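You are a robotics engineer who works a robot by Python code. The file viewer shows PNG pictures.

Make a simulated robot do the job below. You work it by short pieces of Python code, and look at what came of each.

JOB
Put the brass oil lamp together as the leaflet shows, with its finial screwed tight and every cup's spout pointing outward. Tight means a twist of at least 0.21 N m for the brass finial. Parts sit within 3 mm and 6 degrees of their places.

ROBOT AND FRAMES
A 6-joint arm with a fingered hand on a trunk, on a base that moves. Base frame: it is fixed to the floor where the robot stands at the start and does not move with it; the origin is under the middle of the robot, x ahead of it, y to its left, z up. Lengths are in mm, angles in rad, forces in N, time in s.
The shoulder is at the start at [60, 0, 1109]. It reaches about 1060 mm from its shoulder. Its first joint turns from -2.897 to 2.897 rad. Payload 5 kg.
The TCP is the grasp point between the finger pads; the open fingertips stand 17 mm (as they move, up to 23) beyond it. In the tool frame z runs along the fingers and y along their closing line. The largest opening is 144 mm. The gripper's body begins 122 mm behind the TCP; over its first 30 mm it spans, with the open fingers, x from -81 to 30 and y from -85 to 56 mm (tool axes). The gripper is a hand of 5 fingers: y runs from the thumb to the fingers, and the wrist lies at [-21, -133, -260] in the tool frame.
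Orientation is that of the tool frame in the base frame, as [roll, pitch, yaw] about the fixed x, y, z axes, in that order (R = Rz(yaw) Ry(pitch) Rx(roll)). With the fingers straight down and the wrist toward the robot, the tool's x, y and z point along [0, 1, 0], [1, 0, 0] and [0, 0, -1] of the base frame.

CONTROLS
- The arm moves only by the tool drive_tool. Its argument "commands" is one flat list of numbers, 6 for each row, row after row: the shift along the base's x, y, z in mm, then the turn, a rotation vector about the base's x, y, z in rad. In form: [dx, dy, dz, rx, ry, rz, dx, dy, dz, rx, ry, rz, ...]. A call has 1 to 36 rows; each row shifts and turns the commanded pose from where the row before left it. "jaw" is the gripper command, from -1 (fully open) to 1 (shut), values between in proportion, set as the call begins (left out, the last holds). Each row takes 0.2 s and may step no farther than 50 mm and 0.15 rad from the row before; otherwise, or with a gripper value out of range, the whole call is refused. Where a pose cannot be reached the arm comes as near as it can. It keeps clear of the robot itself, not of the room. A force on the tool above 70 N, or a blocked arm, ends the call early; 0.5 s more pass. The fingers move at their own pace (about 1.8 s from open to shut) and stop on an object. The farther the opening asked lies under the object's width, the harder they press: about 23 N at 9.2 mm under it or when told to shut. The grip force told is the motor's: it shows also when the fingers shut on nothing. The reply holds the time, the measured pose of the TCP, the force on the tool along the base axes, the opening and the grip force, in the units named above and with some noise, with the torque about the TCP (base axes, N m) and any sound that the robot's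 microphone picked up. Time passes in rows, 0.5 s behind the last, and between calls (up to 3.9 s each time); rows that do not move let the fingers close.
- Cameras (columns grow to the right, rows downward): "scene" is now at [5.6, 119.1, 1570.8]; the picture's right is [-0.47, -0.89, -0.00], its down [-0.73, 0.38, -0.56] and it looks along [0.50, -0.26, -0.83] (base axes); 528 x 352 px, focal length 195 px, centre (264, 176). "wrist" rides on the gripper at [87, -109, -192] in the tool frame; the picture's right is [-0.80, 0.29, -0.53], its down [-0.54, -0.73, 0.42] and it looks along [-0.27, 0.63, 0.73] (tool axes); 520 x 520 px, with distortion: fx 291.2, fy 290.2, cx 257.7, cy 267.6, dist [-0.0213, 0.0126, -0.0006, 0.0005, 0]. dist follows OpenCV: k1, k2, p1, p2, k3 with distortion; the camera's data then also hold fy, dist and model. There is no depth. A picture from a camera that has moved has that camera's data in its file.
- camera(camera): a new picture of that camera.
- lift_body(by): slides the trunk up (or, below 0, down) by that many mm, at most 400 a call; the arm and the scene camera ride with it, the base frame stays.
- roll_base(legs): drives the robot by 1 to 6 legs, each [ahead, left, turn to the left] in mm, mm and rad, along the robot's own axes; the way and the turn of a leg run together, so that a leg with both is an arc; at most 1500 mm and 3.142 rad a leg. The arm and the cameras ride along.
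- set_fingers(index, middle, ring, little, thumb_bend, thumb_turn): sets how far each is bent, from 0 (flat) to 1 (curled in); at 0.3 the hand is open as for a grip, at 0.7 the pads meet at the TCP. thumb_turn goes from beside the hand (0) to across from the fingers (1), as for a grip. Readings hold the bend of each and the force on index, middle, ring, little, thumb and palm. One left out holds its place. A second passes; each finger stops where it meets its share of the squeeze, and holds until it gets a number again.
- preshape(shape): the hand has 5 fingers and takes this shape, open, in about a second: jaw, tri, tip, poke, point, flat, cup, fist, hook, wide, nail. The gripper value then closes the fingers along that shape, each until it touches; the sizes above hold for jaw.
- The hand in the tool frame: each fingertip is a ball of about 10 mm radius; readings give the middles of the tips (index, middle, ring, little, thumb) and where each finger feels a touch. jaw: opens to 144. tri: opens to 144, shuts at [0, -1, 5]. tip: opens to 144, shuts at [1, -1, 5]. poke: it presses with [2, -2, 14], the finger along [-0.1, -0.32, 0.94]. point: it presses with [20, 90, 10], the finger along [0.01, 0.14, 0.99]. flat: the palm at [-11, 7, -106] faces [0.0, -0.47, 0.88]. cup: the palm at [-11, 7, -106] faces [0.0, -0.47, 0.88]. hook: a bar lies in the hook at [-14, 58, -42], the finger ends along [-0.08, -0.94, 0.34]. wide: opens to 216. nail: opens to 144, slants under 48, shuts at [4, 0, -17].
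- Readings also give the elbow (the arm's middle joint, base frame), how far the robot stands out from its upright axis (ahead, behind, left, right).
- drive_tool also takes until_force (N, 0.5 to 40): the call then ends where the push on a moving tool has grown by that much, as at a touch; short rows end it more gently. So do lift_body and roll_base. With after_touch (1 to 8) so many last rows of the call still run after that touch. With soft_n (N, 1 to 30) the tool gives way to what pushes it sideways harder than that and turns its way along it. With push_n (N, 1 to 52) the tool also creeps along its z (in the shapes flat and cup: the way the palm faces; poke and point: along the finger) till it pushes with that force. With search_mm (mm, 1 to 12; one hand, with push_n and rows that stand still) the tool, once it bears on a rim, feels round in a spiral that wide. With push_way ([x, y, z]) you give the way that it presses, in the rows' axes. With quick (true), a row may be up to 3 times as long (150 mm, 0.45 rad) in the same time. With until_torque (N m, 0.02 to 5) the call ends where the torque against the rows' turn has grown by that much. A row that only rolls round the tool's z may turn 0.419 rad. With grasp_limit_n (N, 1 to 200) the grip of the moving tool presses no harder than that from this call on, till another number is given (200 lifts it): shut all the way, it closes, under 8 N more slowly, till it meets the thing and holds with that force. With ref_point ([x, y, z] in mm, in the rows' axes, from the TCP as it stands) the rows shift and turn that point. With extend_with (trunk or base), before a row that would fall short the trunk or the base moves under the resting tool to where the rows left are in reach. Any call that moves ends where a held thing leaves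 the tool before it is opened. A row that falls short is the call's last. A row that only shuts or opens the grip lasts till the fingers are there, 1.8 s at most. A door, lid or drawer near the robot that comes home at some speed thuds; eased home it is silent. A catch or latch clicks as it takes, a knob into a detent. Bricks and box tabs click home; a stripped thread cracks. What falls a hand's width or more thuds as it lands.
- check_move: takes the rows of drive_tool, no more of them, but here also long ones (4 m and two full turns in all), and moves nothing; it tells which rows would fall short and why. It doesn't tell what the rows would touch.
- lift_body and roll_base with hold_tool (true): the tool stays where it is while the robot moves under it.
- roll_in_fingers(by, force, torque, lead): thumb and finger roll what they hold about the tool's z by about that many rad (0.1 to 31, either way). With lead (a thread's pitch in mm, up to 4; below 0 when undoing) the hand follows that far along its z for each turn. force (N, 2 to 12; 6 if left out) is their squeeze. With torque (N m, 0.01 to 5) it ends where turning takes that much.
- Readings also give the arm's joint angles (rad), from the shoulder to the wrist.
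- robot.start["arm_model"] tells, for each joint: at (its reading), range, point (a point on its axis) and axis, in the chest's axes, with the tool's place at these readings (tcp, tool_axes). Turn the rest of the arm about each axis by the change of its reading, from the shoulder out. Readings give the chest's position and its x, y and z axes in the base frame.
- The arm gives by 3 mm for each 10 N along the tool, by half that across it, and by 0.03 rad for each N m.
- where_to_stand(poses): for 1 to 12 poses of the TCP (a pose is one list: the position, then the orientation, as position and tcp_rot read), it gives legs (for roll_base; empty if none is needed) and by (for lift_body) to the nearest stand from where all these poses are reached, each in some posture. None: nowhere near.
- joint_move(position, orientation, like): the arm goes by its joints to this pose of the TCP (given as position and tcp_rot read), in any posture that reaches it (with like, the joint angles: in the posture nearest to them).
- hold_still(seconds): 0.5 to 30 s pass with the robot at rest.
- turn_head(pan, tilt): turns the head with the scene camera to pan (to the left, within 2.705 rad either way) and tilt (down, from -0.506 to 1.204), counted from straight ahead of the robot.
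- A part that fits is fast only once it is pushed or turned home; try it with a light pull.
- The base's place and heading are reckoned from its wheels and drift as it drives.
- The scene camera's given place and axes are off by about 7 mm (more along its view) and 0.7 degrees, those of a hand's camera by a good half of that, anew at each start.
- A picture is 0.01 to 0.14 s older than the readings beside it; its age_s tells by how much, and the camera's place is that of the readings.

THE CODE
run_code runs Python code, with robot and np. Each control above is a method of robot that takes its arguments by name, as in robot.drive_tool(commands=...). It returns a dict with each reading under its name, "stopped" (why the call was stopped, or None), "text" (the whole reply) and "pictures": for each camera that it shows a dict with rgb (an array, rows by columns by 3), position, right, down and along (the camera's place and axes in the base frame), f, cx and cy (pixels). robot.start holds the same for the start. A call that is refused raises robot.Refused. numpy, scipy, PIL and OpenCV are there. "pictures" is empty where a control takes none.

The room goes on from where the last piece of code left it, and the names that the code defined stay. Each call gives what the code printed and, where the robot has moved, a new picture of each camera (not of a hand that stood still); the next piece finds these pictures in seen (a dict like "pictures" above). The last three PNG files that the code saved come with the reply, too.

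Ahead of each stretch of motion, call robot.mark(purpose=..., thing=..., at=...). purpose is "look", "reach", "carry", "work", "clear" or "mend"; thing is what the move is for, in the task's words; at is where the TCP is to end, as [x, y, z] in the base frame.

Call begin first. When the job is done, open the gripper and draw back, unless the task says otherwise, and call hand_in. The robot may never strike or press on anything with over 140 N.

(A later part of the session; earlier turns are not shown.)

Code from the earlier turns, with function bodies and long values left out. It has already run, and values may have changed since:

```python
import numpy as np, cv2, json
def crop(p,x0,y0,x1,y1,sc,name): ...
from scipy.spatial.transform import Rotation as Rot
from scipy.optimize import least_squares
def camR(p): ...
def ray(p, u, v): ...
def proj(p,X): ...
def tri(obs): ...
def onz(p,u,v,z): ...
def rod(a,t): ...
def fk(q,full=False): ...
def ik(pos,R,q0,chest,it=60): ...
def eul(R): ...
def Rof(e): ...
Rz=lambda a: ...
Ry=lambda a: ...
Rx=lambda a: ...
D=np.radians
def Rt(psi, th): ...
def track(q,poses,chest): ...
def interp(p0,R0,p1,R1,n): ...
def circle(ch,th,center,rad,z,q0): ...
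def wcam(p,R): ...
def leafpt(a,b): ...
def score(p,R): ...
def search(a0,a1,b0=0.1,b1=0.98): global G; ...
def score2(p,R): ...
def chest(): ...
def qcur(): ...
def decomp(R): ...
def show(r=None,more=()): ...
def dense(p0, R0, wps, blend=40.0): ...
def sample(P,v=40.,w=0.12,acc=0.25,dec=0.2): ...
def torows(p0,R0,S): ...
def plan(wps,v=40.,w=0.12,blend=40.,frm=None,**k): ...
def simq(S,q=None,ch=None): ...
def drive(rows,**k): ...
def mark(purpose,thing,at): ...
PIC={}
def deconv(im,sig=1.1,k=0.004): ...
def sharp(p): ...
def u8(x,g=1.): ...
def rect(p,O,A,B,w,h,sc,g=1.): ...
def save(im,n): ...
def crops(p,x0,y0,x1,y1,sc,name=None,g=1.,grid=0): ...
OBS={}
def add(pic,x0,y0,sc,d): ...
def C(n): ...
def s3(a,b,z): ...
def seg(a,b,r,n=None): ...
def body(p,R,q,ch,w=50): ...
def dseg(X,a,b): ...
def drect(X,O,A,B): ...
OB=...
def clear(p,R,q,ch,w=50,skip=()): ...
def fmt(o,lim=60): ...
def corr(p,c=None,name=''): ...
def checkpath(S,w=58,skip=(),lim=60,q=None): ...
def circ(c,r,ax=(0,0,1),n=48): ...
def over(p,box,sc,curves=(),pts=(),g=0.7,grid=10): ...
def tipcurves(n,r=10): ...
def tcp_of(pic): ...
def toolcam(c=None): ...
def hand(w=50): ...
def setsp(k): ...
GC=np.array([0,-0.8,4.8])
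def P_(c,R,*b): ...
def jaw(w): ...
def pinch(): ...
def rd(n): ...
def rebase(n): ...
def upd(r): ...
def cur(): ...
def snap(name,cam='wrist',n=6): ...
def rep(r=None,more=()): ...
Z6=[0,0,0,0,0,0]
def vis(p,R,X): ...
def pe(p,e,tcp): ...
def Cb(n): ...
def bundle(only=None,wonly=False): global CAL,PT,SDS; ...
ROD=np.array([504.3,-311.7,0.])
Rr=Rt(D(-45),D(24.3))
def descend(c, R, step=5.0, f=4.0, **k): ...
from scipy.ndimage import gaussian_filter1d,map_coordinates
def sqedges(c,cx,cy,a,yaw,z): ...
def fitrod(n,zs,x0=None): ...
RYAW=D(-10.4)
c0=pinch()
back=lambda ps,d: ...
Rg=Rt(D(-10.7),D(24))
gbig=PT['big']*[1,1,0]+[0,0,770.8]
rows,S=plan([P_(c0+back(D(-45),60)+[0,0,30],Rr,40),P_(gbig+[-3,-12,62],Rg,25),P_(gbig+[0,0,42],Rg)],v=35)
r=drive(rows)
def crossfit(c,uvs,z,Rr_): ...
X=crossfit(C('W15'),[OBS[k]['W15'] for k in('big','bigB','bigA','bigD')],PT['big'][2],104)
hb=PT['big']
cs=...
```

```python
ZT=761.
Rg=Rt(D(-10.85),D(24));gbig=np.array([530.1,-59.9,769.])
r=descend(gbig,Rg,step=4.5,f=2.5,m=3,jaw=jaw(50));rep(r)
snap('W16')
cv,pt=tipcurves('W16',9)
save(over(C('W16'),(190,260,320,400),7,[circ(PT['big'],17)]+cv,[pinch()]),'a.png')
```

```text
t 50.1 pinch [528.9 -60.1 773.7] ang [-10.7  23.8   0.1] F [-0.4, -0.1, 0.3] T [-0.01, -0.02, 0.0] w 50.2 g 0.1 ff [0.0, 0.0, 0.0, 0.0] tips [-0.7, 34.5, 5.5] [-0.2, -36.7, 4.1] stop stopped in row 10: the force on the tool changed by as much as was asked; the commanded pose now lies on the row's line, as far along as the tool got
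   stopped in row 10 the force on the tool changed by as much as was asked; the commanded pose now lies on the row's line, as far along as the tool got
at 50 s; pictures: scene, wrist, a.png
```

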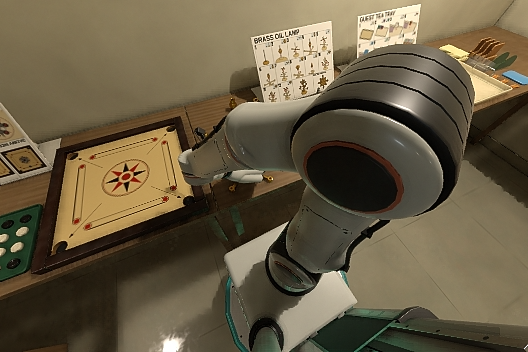

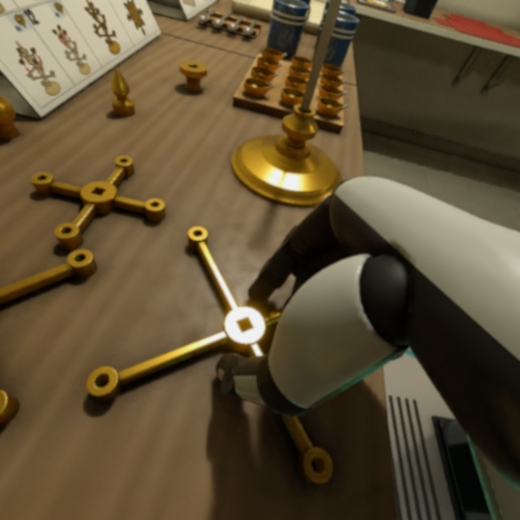

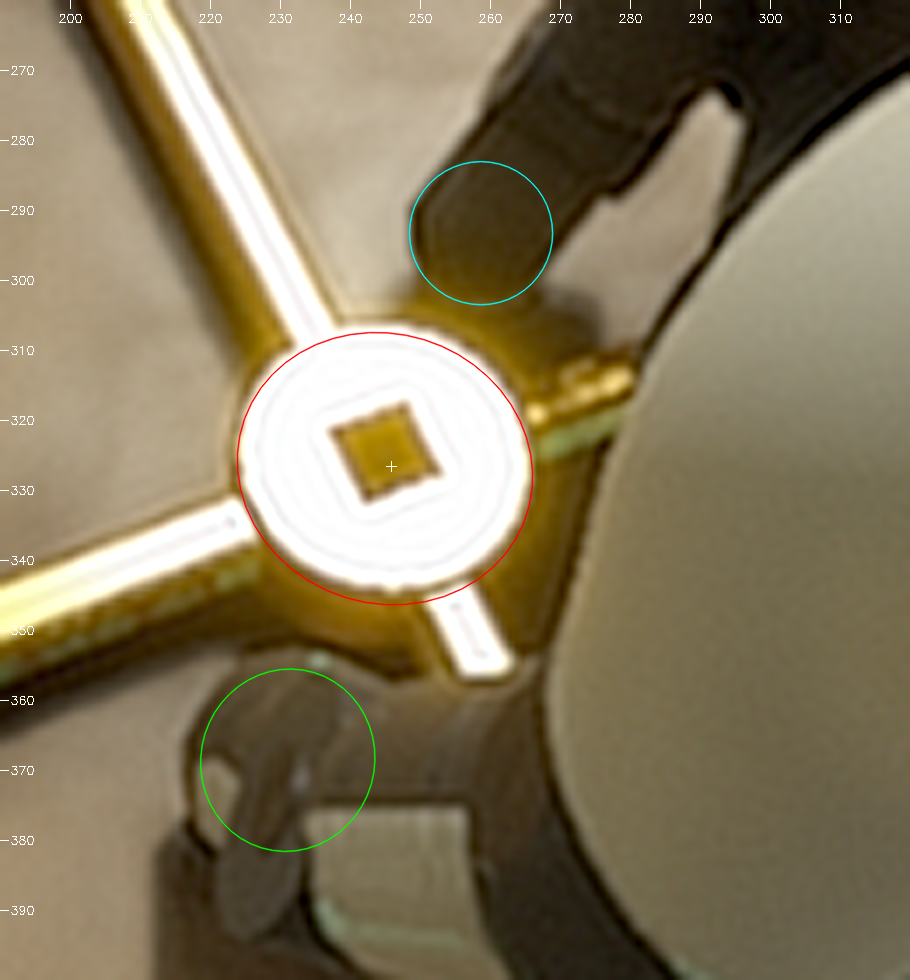

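```python
r=drive([[0.8,0,0,0,0,0]]+[Z6]*2,push_n=2,push_way=[0,0,-1]);rep(r)
r=drive([Z6],jaw=1,grasp_limit_n=14);rep(r)
snap('W17')
cv,pt=tipcurves('W17',9)
crops(PIC['W17'],70,210,350,500,4.5,'a.png',0.9,20)
```

```text
t 50.9 pinch [529.9 -58.7 774.6] ang [-10.7  23.8   0.3] F [-0.5, -0.7, 1.9] T [0.05, -0.03, 0.0] w 50.6 g 0.1 ff [0.2, 0.0, 0.7, 0.0] tips [-0.7, 34.5, 5.5] [-0.2, -36.7, 4.1] stop None
   mean force [-0.18, -0.14, 3.15]
   touch [None, None, None, None, [-8.5, -39.2, 16.1]]
t 51.6 pinch [529.6 -59.2 774.8] ang [-10.7  23.8   0.1] F [1.7, -1.2, 2.3] T [-0.02, 0.04, 0.01] w 36.8 g 0.1 ff [1.7, 0.0, 0.7, 0.0] tips [-0.1, 28.9, 5.7] [0.3, -30.1, 3.5] stop None
   mean force [0.2, 0.05, 1.92]
   touch [[-8.1, 30.1, 17.7], None, None, None, [-8.3, -32.7, 17.1]]
at 52 s; pictures: scene, wrist, a.png
```

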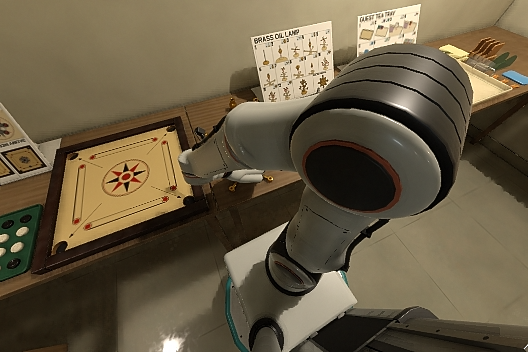

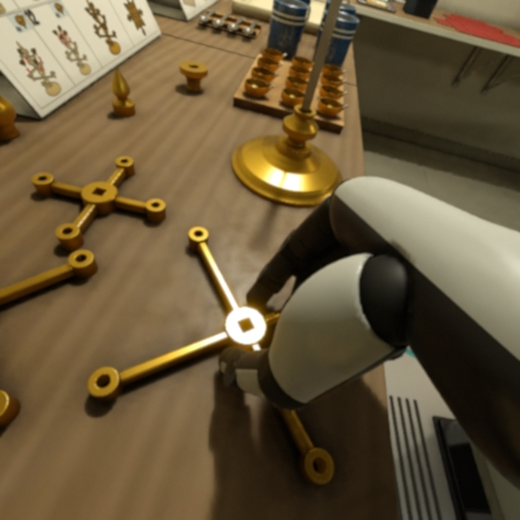

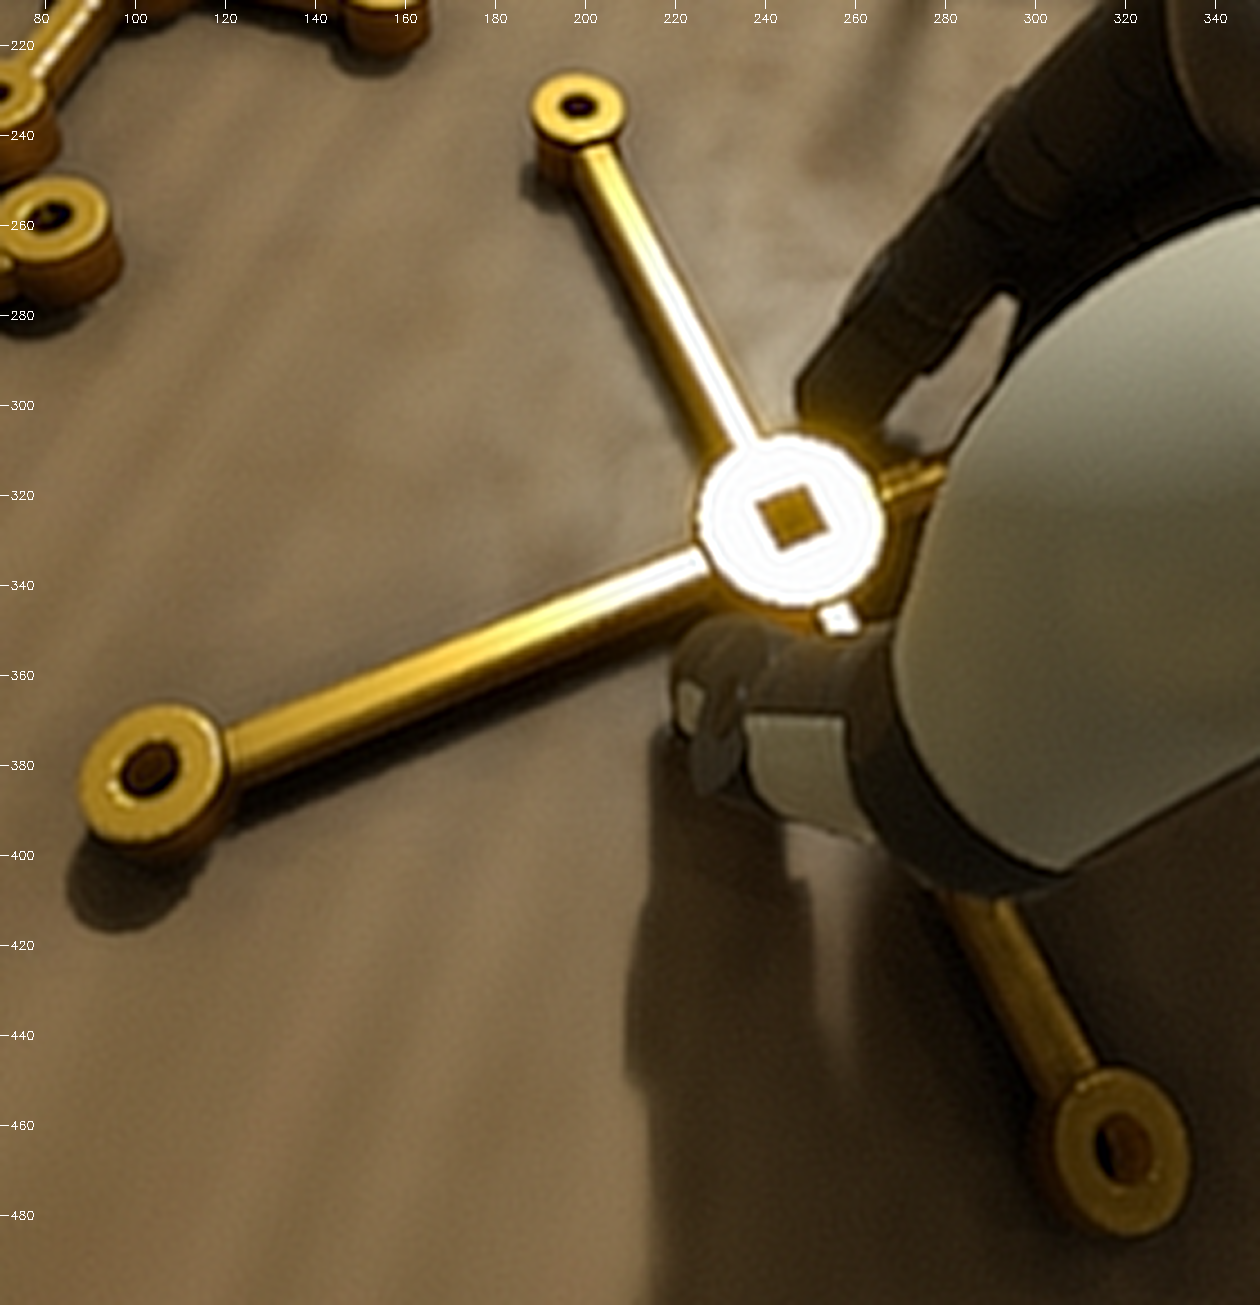

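```python
r=drive([[0,0,0.7,0,0,0]]+[Z6]*2);rep(r)
snap('W17')
crops(PIC['W17'],70,210,350,500,4.5,'a.png',0.9,20)
```

```text
t 52.7 pinch [529.4 -59.  774.6] ang [-10.7  23.8   0.1] F [-1.0, -0.2, 0.1] T [-0.01, 0.01, 0.02] w 28.2 g 6.1 ff [8.3, 0.0, 7.1, 0.1] tips [0.3, 23.3, 7.1] [0.4, -28.0, 4.2] stop None
   mean force [-0.57, -0.2, 1.7]
   touch [[-0.5, 16.1, 6.9], None, None, None, [0.1, -20.3, 6.0]]
at 53 s; pictures: scene, wrist, a.png
```

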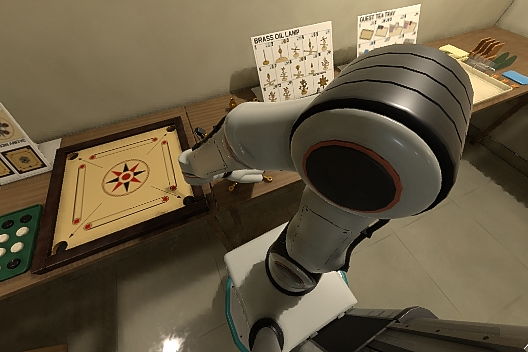

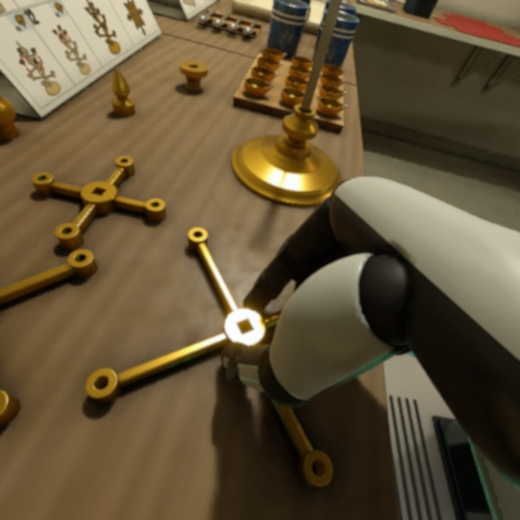

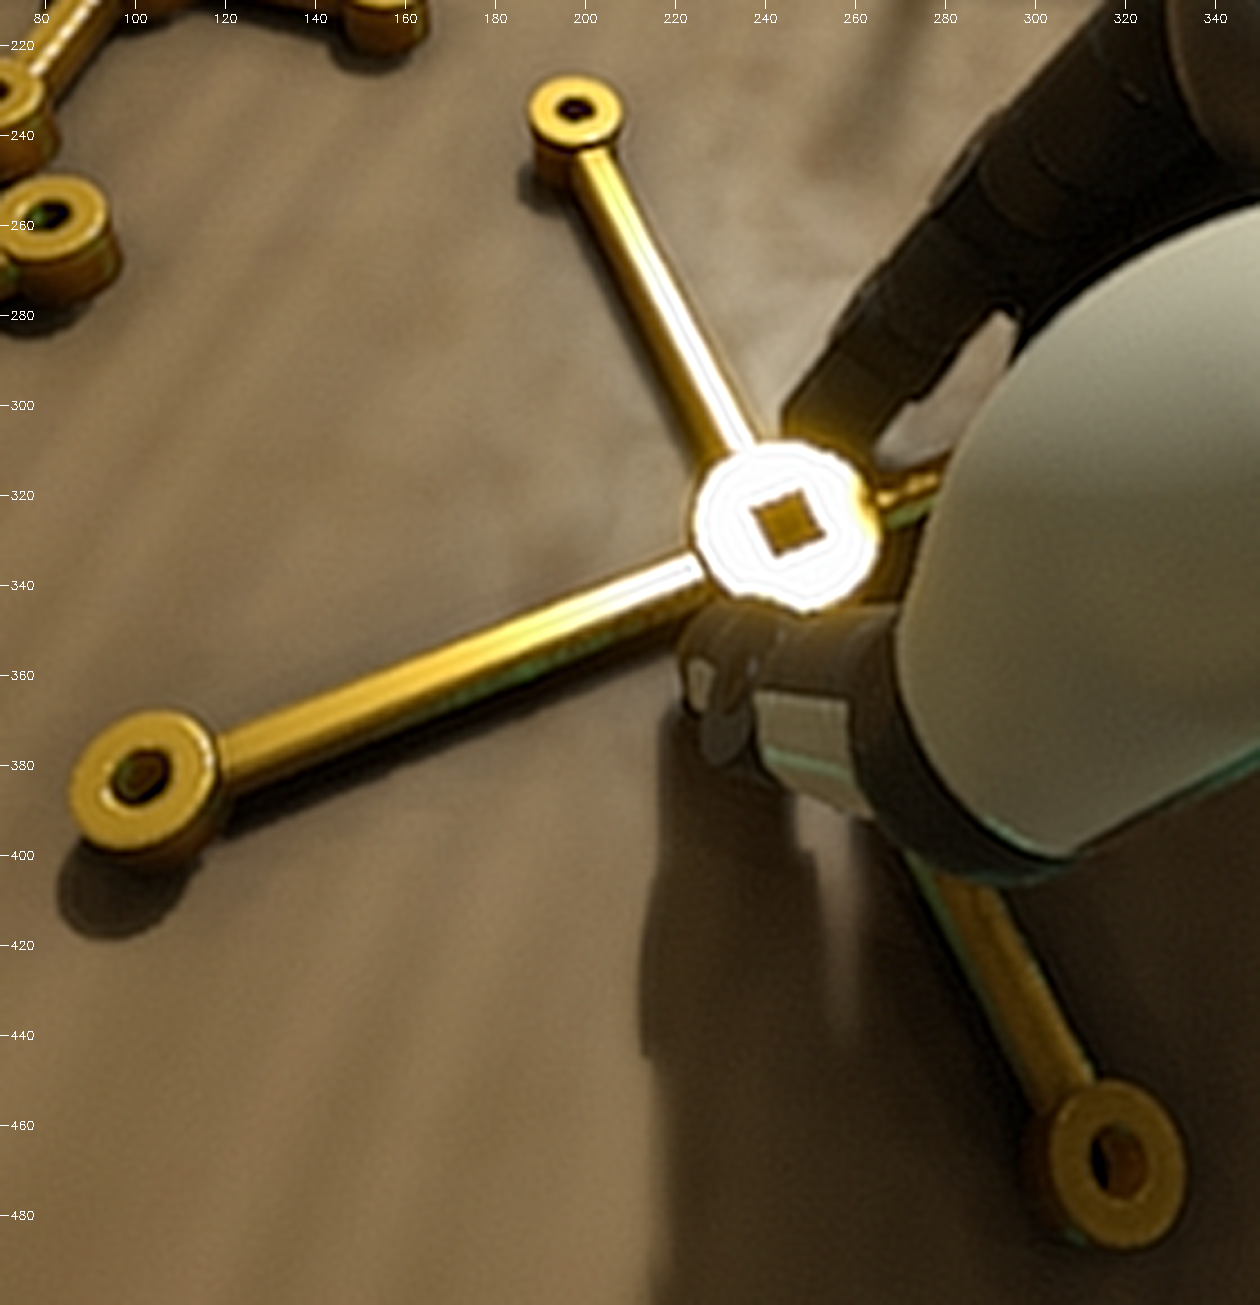

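```python
mark('carry','large cross',ROD+[0,0,858])
r=drive([Z6,[0,0,2,0,0,0],[0,0,5,0,0,0],[0,0,9,0,0,0],[0,0,9,0,0,0],[0,0,5,0,0,0]]);rep(r)
snap('W18')
crops(PIC['W18'],70,210,350,500,4.5,'a.png',0.9,20)
```

```text
t 54.4 pinch [529.6 -58.9 805.2] ang [-10.7  23.8   0.1] F [-0.4, 0.0, -4.0] T [0.01, 0.02, 0.02] w 26.2 g 13.9 ff [12.4, 0.0, 12.0, 0.0] tips [0.0, 22.4, 6.2] [-0.5, -28.1, 4.0] stop None
   touch [[0.8, 16.0, 6.1], None, None, None, [2.7, -18.2, 4.9]]
at 54 s; pictures: scene, wrist, a.png
```

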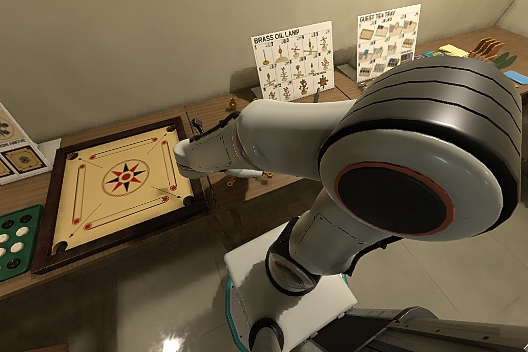

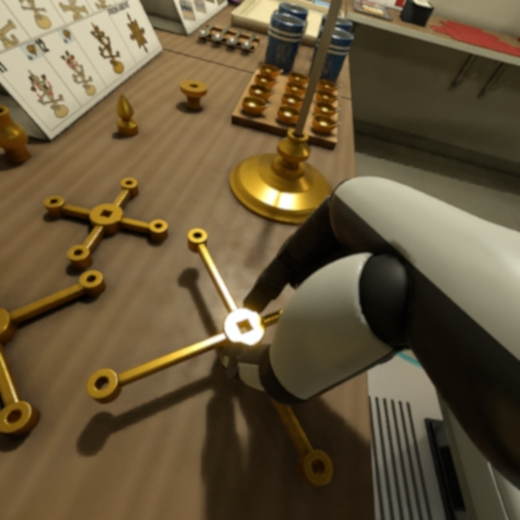

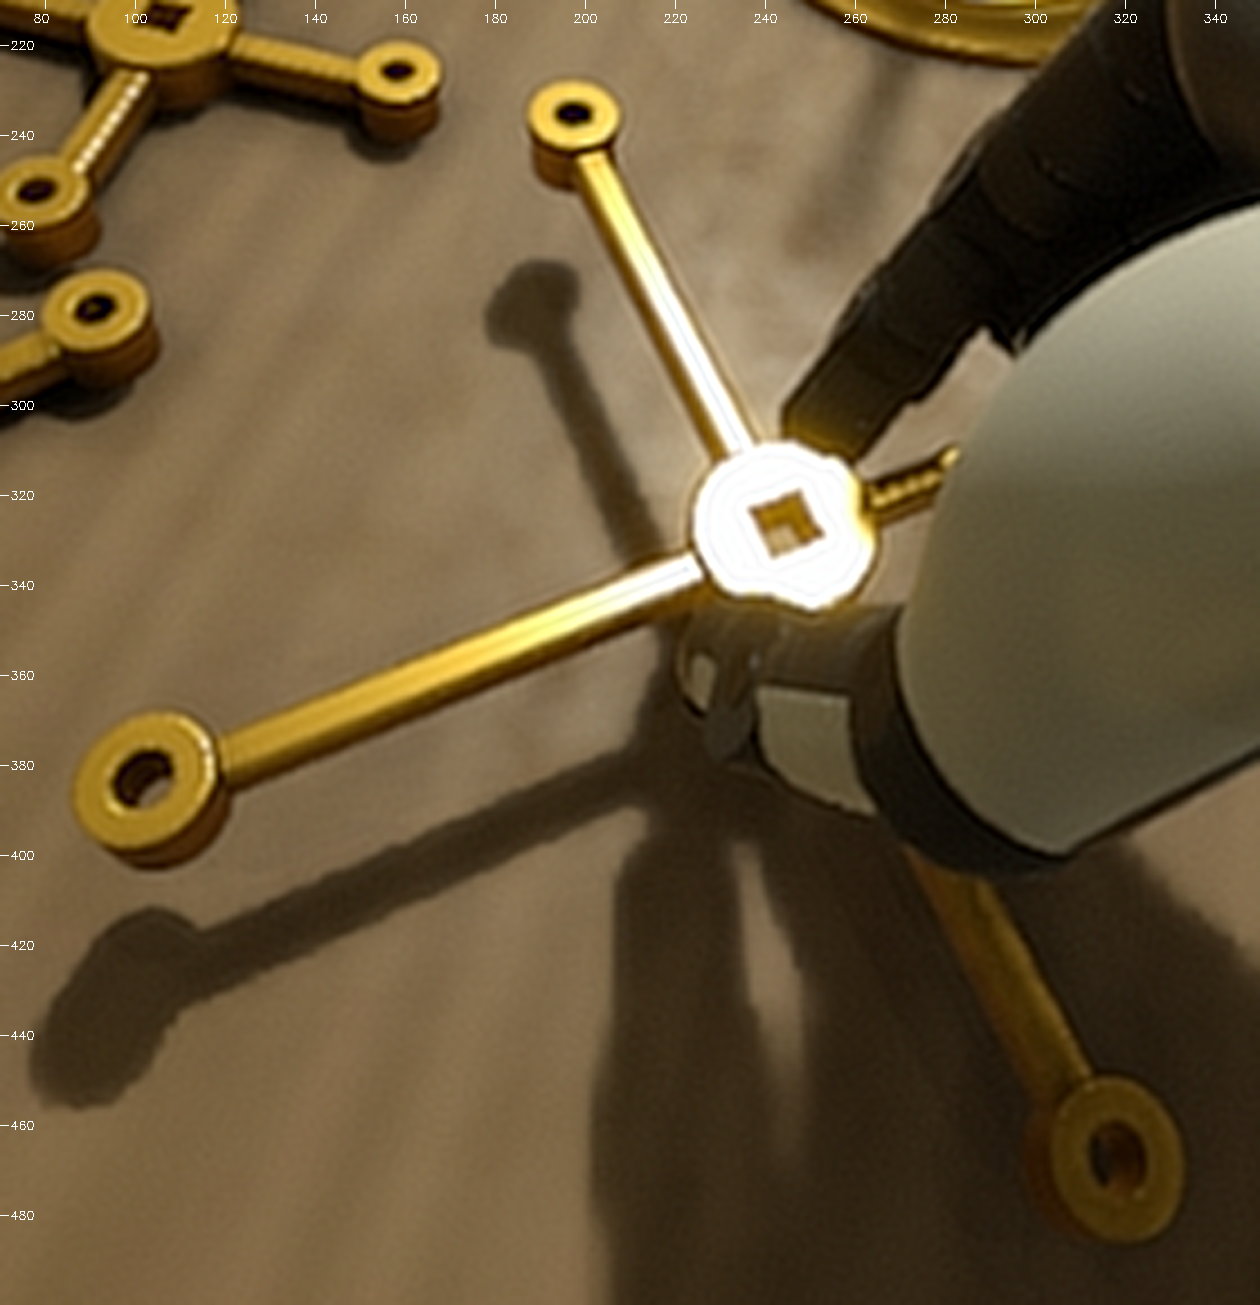

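```python
def inhand(pts3,uvs,R0,t0,wz=1e-3):
    tc=toolcam()
    def f(x): return np.r_[(proj(tc,(Rot.from_rotvec(x[3:]).as_matrix()@R0@np.array(pts3).T).T+x[:3])-uvs).ravel(),wz*(x[:3]-t0),wz*100*x[3:]]
    o=least_squares(f,np.r_[t0,0,0,0]);print('res',o.fun[:-6].round(1))
    return o.x[:3],Rot.from_rotvec(o.x[3:]).as_matrix()@R0
def hold_for(tO,RO,c,Rw):
    R=Rw@RO.T;return np.array(c)-R@tO,R
p,R=cur()
Rcw=Rz(D(-55.85));RB=104.6
tO,RO=inhand([[0,0,0],[RB,0,0],[0,RB,0],[-RB,0,0]],np.array([(244.6,326.3),(197.5,235.5),(102.8,383.5),(318,467.5)]),R.T@Rcw,GC)
print(tO,p+R@tO,np.degrees(eul(R@RO)))
t17,R17=inhand([[0,0,0],[RB,0,0],[0,RB,0],[-RB,0,0]],np.array([(245,326),(198,234.5),(102,383.3),(318.3,468.3)]),R.T@Rcw,GC);print(t17,np.degrees(eul(PIC['W17']['tcp'][1]@R17)),PIC['W17']['tcp'][0]+PIC['W17']['tcp'][1]@t17)
ROD=np.array([504.5,-311.9,0])
Rw=Rz(RYAW-D(90));pt,Rtg=hold_for(tO,RO,ROD+[0,0,1078],Rw);print(pt,decomp(Rtg))
rows,S=plan([P_([535,-75,930],Rt(D(-20),D(24)),70),P_([535,-165,1095],Rt(D(-40),D(24)),80),(pt+[0,0,12],Rtg,12),(pt,Rtg)],v=36,w=0.08,acc=0.2,dec=0.15);Q,E,m=checkpath(S,34);print(Q[:,1].min(),Q[Q[:,1].argmin()])
mn=999
for a,B in S:
    X=np.array([a+B@(tO+RO@(Rz(k*np.pi/2)@[r_,0,-7])) for k in range(4) for r_ in np.linspace(0,105,12)]);mn=min(mn,dseg(X,ROD+[0,0,800],ROD+[0,0,1048]).min())
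print('cross to rod',mn);print(robot.check_move(commands=rows.ravel().tolist())['text'][:100])
```

```text
res [ 0.  -0.   0.2 -0.  -0.1  0.1 -0.  -0.1]
[ 2.04  -2.419  2.525] [530.781 -57.449 808.117] [ -1.702   0.75  -56.122]
res [-0.1  0.  -0.  -0.   0.  -0.   0.   0. ]
[ 2.384 -2.776  1.256] [ -1.62    0.451 -56.255] [530.453 -57.165 778.821]
[ 500.821 -310.908 1079.366] [-55.251  25.515   0.879]
rows 18 ikerr 0.0 q end [ 0.23 -0.18  1.79 -1.43  2.06  1.73] min|q6| 1.37 q4 1.77 2.47 maxdq 0.11 clear {'rod': 21, 'table': 40}
-0.2911469439320193 [-0.343 -0.291  0.     2.139 -1.321  1.892  1.999]
cross to rod 23.0
every row is in reach
fingertips at the last pose, as now bent (base frame): [[484.0, -327.0, 1072.0
at 54 s; pictures: scene, wrist
```

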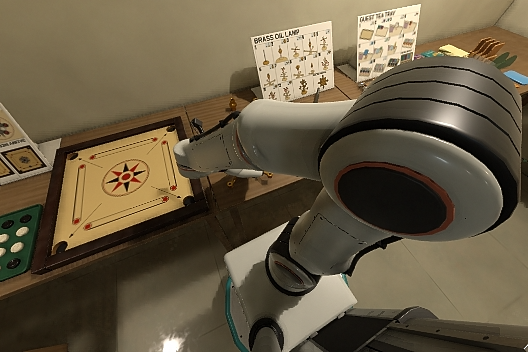

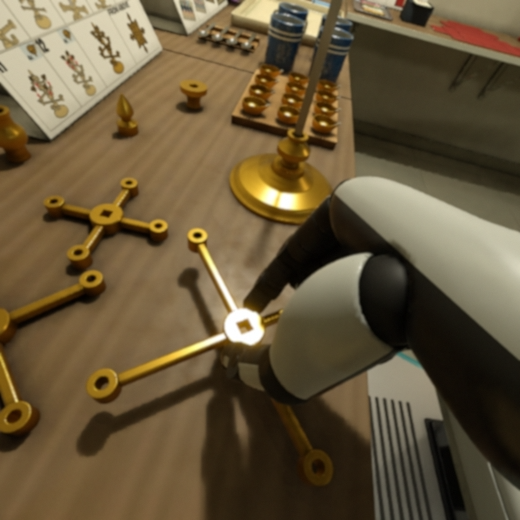

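```python
def grad(p):
    if 'gx' not in p:
        im=cv2.GaussianBlur(np.sqrt(np.clip(p['f32'],0,255))*16,(0,0),0.5)
        p['gx']=cv2.Sobel(im,cv2.CV_32F,1,0,ksize=3)/8;p['gy']=cv2.Sobel(im,cv2.CV_32F,0,1,ksize=3)/8
    return p['gx'],p['gy']
def findedges(p,U,N,wd,thr=2.):
    gx,gy=grad(p);t=np.arange(-wd,wd+.01,0.2);XY=U[:,None]+t[None,:,None]*N[:,None]-0.5
    X=XY[...,0].astype(np.float32);Y=XY[...,1].astype(np.float32)
    g=np.linalg.norm(cv2.remap(gx,X,Y,cv2.INTER_CUBIC)*N[:,None,0:1]+cv2.remap(gy,X,Y,cv2.INTER_CUBIC)*N[:,None,1:2],axis=2)
    j=g.argmax(1);gm=g.max(1);ok=(j>0)&(j<len(t)-1)&(gm>thr)
    ui=np.clip(U,0,519).astype(int);ok&=(mask2[ui[:,1],ui[:,0]]==0)&(U>3).all(1)&(U<516).all(1)
    return U+t[j,None]*N,ok,gm
mask2=np.zeros((520,520),np.uint8)
cv2.fillPoly(mask2,[np.array([(275,310),(250,296),(290,228),(330,195),(345,178),(375,174),(440,201),(520,230),(520,492),(440,422),(408,354),(300,420),(255,408),(216,392),(214,358),(232,343),(266,343)])],1)
def fitmodel(p,cam,curvefn,x0,sig,wds=(2.5,1.6,1.2),thr=2.):
    # curvefn(x)-> list of 3D polylines; edge-based fit
    x=np.array(x0,float);x0=x.copy()
    for wd in wds:
        cs=[proj(cam,c) for c in curvefn(x)];U=np.vstack(cs);T_=np.vstack([np.gradient(c,axis=0) for c in cs]);N=np.c_[T_[:,1],-T_[:,0]];N/=np.linalg.norm(N,axis=1)[:,None]
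        Ee,ok,gm=findedges(p,U,N,wd,thr);w=np.sqrt(np.minimum(gm,15)/15)*ok
        f=lambda y:np.r_[((proj(cam,np.vstack(curvefn(y)))-Ee)*N).sum(1)*w/0.5,(y-x0)/sig]
        o=least_squares(f,x,loss='soft_l1',x_scale=sig);x=o.x
    r=o.fun[:len(U)][ok]*0.5
    return x,(int(ok.sum()),len(U),round(float(np.sqrt(np.mean(r**2))),2))
def crosscurves(x,Rb,R0,hole=0):
    Rm=Rot.from_rotvec(x[3:6]).as_matrix()@R0;cs=[]
    for k in range(4):
        a=Rz(k*np.pi/2);cs.append(circ(a@[Rb,0,0],x[6],n=28));cs.append(circ(a@[Rb,0,0],x[7],n=16))
        cs.append(np.array([a@Rz(hole)@[x[9],y,0] for y in np.linspace(-3.5,3.5,5)]))
    cs.append(circ([0,0,0],x[8],n=36))
    return [c@Rm.T+x[:3] for c in cs]
def fitcross(n,t0,R0,Rb,hole=0,sg=3):
    x,st=fitmodel(PIC[n],toolcam(),lambda x:crosscurves(x,Rb,R0,hole),np.r_[t0,0,0,0,9.8,3.8,16.7,5.2],np.r_[sg,sg,sg,.05,.05,.05,.3,.3,.3,.3])
    RO=Rot.from_rotvec(x[3:6]).as_matrix()@R0;p,R=PIC[n]['tcp'];print(n,'tool',x[:3].round(1),'world',(p+R@x[:3]).round(1),np.degrees(eul(R@RO)).round(2),x[6:].round(2),st)
    return x[:3],RO,over(corr(dict(PIC[n],**wcam(np.zeros(3),np.eye(3)))),(70,190,370,510),4,crosscurves(x,Rb,R0,hole))
for n in('W15','W16','W17','W18'):
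    p,R=PIC[n]['tcp'];t0=R.T@(np.array([530.2,-59.5,776])-p) if n in('W15','W16') else tO
    a,B,im=fitcross(n,t0,R.T@Rcw,105)
save(im,'a.png')
```

```text
W15 tool [-14.5  -1.9  39.1] world [530.3 -59.8 775.8] [ -0.88   0.51 -55.99] [ 9.64  3.85 16.37  4.61] (164, 241, 0.36)
W16 tool [ 2.1 -0.7  2.6] world [529.9 -60.3 776.6] [ -0.49   0.19 -56.01] [ 9.57  3.98 16.72  4.69] (190, 241, 0.32)
W17 tool [ 1.7 -2.2  2.4] world [530.2 -57.7 777.5] [ -0.45   0.17 -56.11] [ 9.58  4.   16.6   4.73] (185, 241, 0.34)
W18 tool [ 1.6 -1.9  3.3] world [530.6 -57.9 807.2] [ -0.45   0.6  -55.95] [ 9.5   4.   16.35  4.85] (180, 241, 0.34)
at 54 s; pictures: a.png
```

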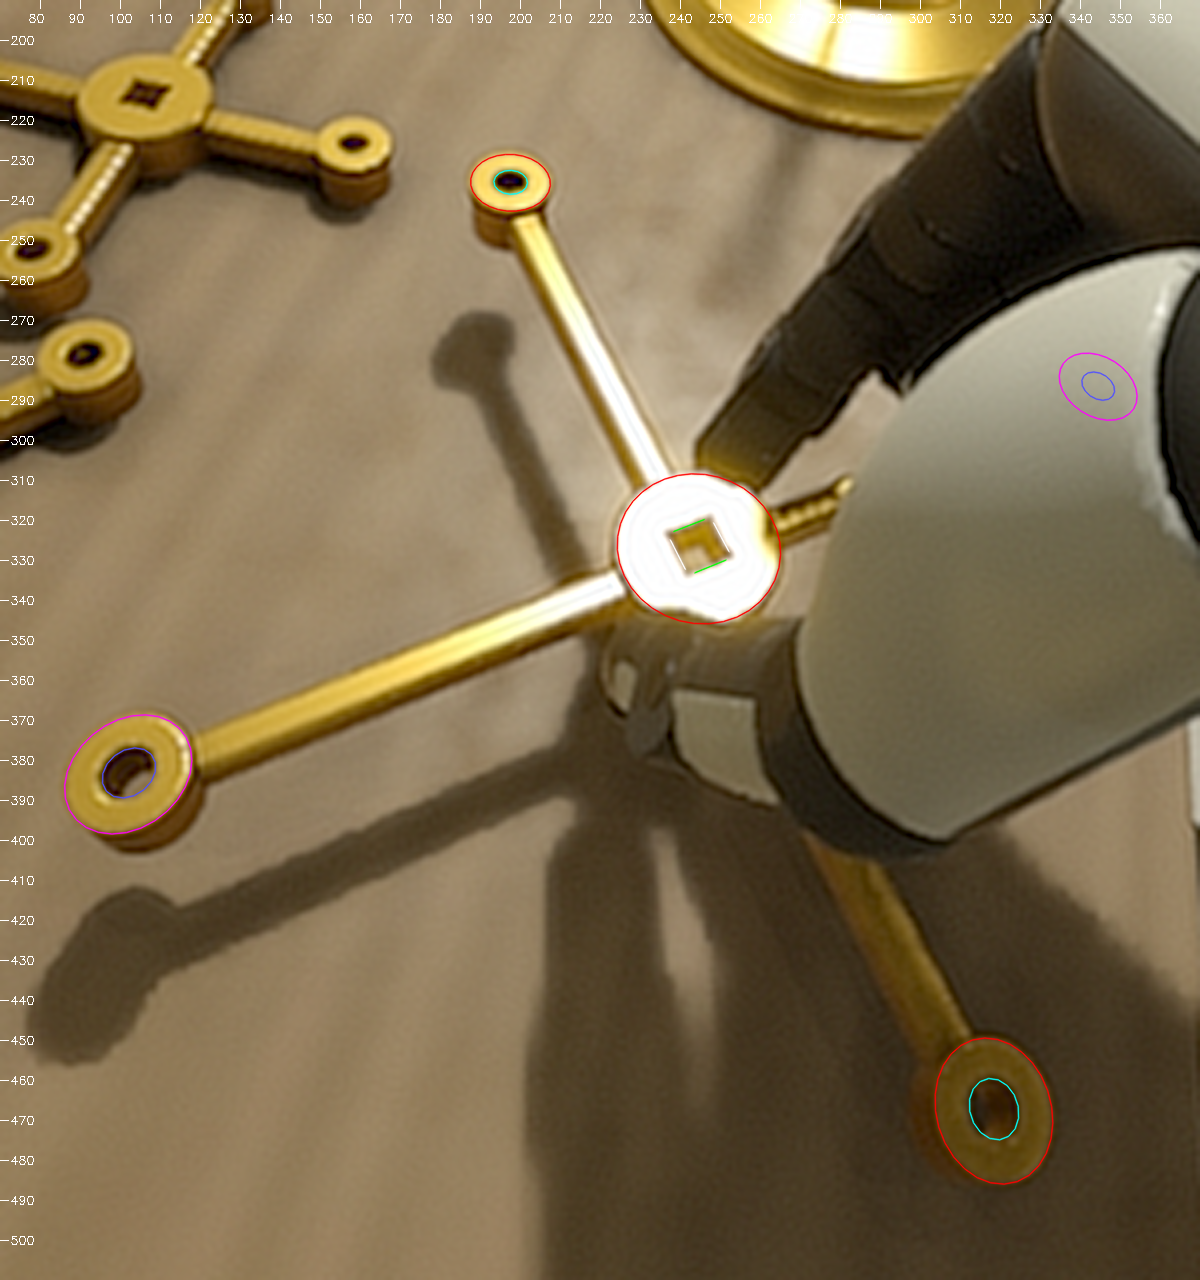

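```python
p,R=cur();tO=np.array([1.6,-1.9,3.3]);RO=R.T@Rz(D(-55.95))
pt,Rtg=hold_for(tO,RO,ROD+[0,0,1080],Rw);print(pt,decomp(Rtg))
rows,S=plan([P_([535,-75,930],Rt(D(-20),D(24)),70),P_([535,-165,1098],Rt(D(-40),D(24)),80),(pt+[0,0,14],Rtg,12),(pt,Rtg)],v=34,w=0.08,acc=0.2,dec=0.12)
r=drive(rows);rep(r)
snap('W19');a,B,im=fitcross('W19',tO,RO,105)
def objdown(tO,RO,c,Rw,**k):
    pt,Rtg=hold_for(tO,RO,c,Rw);return descend(pt+Rtg@GC,Rtg,**k)
if np.linalg.norm(a-tO)<2.5:
    r=objdown(tO,RO,ROD+[0,0,1046],Rw,f=3,step=4);rep(r)
    snap('W20');a,B,im=fitcross('W20',tO,RO,105)
    save(over(C('W20'),(205,285,285,365),12,[circ(ROD+[0,0,1052],3.3),circ(ROD+[0,0,1046],4)]),'a.png')
```

```text
[ 501.337 -310.701 1082.37 ] [-55.107  23.778   0.149]
t 58.9 pinch [ 503.3 -313.1 1076.1] ang [-55.1  23.7   0.3] F [-0.3, -0.1, -5.1] T [0.0, 0.03, 0.02] w 26.5 g 14.1 ff [11.9, 0.0, 11.8, 0.1] tips [-0.5, 21.6, 6.5] [-0.5, -28.1, 4.0] stop None
   touch [[1.9, 14.9, 6.8], None, None, None, [2.2, -18.1, 5.5]]
W19 tool [ 2.  -2.1  3.9] world [ 505.2 -313.6 1077.8] [  0.07   1.25 -99.69] [ 9.17  4.19 16.12  4.82] (185, 241, 0.39)
t 61.2 pinch [ 503.8 -311.2 1044.3] ang [-55.1  23.7   0.3] F [-0.4, -0.1, -4.6] T [0.02, 0.03, 0.0] w 26.5 g 13.7 ff [12.0, 0.0, 11.6, 0.0] tips [-0.5, 21.6, 6.5] [-0.5, -28.1, 4.0] stop None
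   touch [[2.8, 14.3, 7.5], None, None, None, [2.1, -18.5, 4.8]]
W20 tool [ 2.3 -2.1  3.6] world [ 505.8 -311.8 1046.3] [  0.1    1.03 -99.68] [ 9.16  4.11 16.04  5.  ] (185, 241, 0.41)
at 61 s; pictures: scene, wrist, a.png
```

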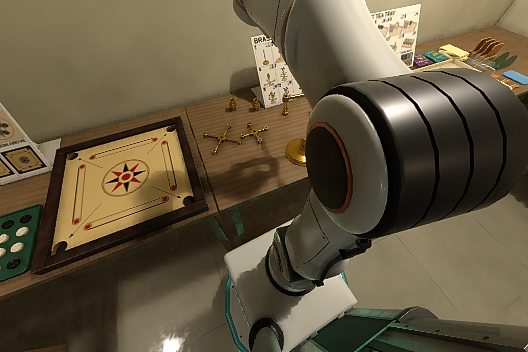

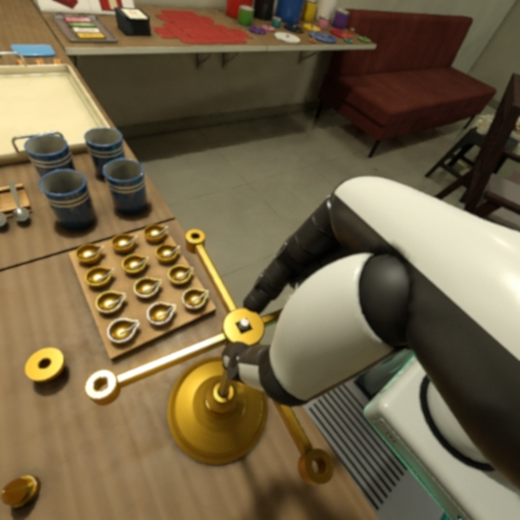

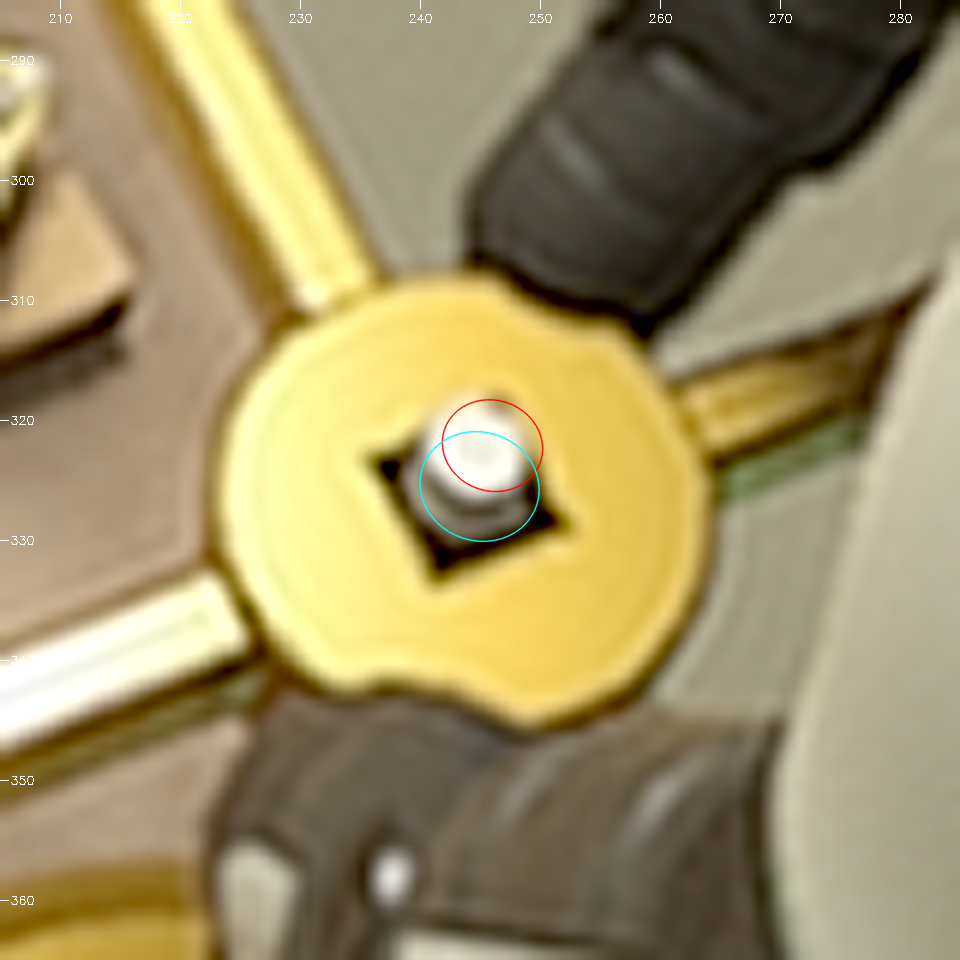

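```python
c0=pinch();R0=Rz(D(-0.7))@cur()[1]
r=descend(c0*[1,1,0]+[0,0,998],R0,f=4,step=4);rep(r)
snap('W21');a,B,im=fitcross('W21',tO,RO,105)
crops(PIC['W21'],205,265,285,365,10,'a.png',0.8,10)
```

```text
t 64.1 pinch [ 501.8 -310.6  996. ] ang [-55.7  24.1   0.5] F [0.4, 0.6, -4.2] T [0.03, 0.01, 0.0] w 25.5 g 14.1 ff [11.7, 0.0, 11.6, 0.0] tips [-0.5, 21.6, 6.5] [0.3, -26.3, 4.5] stop None
   touch [[2.5, 16.1, 7.4], None, None, None, [2.5, -18.4, 5.1]]
W21 tool [ 2.6 -2.   4.2] world [ 504.  -311.7  997.7] [  -0.13    1.86 -100.51] [ 9.2   4.13 16.08  4.91] (172, 241, 0.4)
at 64 s; pictures: scene, wrist, a.png
```

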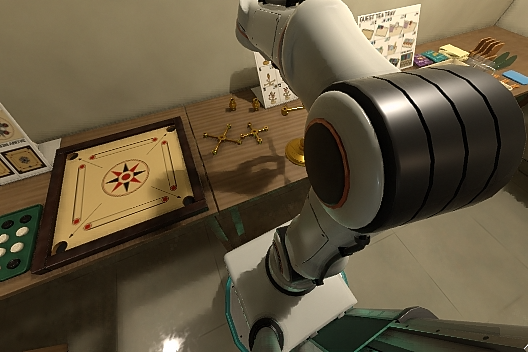

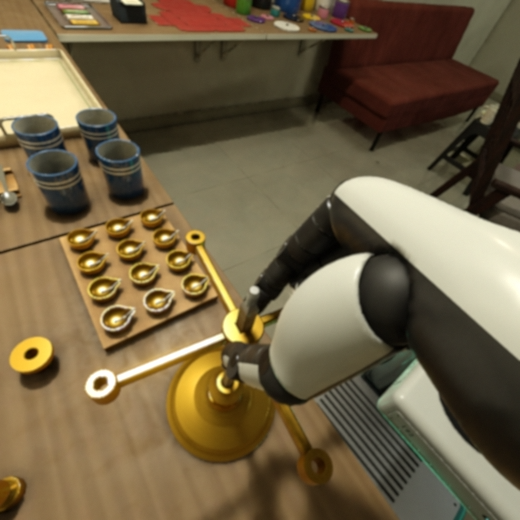

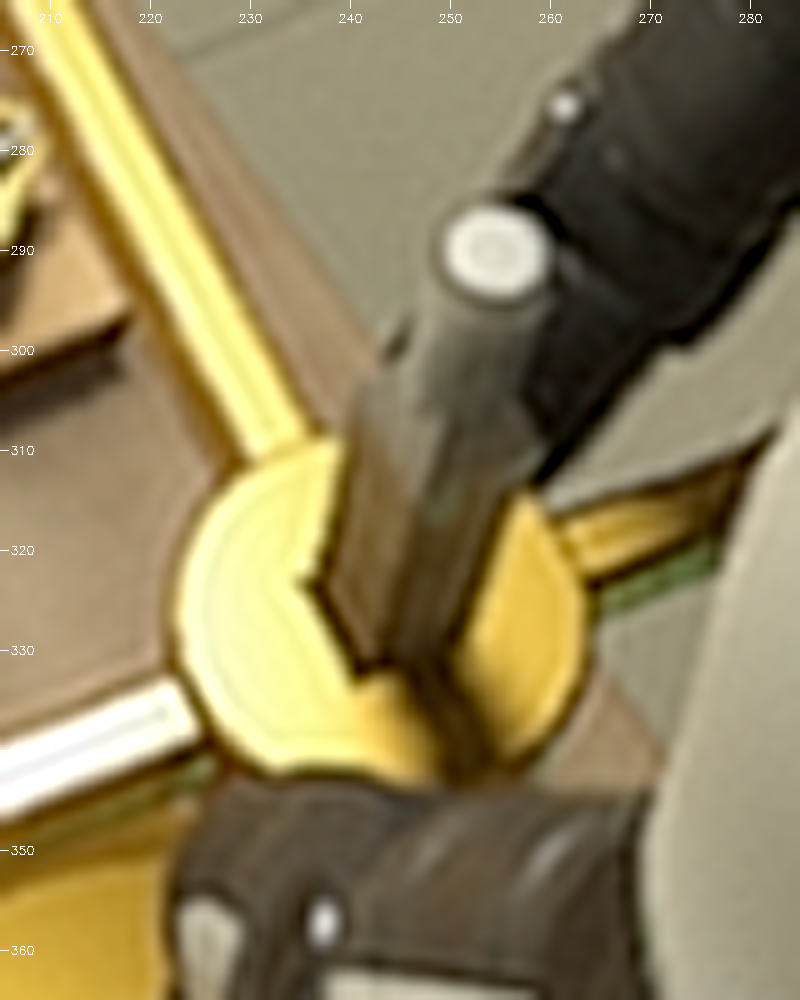

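```python
def slide(z,v=14):
    p0,R0=cur();c0=pinch();rows,S=plan([(p0+[0,0,z-c0[2]],R0)],v=v,acc=0.3,dec=0.25);return drive(rows)
def seat(dz=14,f=3,step=2):
    n=int(np.ceil(dz/step));return drive([[0,0,-step,0,0,0]]*n,until_force=f)
r=slide(863);rep(r)
if np.hypot(*r['wrist_force'][:2])<5 and r['wrist_force'][2]<0 and not r['stopped']:
    r=seat(16,f=4);rep(r)
snap('W22');a,B,im=fitcross('W22',tO,RO,105);save(im,'a.png')
```

```text
t 67.1 pinch [ 503.3 -311.8  864.9] ang [-56.   23.9   0.4] F [-0.9, 0.6, -3.9] T [0.01, 0.03, 0.0] w 25.4 g 13.6 ff [11.8, 0.0, 11.5, 0.0] tips [-0.5, 21.6, 6.5] [0.3, -26.3, 4.5] stop None
   touch [[3.0, 14.3, 7.6], None, None, None, [2.1, -17.5, 4.8]]
t 68.8 pinch [ 502.9 -311.6  858.1] ang [-56.   24.    0.4] F [-1.0, 1.0, -3.9] T [0.0, -0.02, 0.03] w 25.4 g 14.2 ff [12.4, 0.1, 11.7, 0.0] tips [-0.5, 21.6, 6.5] [0.3, -26.3, 4.5] stop stopped in row 6: the force on the tool changed by as much as was asked; the commanded pose now lies on the row's line, as far along as the tool got
   touch [[1.6, 15.0, 6.2], None, None, None, [2.1, -18.1, 4.5]]
   stopped in row 6 the force on the tool changed by as much as was asked; the commanded pose now lies on the row's line, as far along as the tool got
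W22 tool [ 2.9 -1.9  4. ] world [ 505.1 -313.   860. ] [  -0.92    1.95 -100.49] [ 9.36  4.09 16.35  5.14] (140, 241, 0.35)
at 69 s; pictures: scene, wrist, a.png
```

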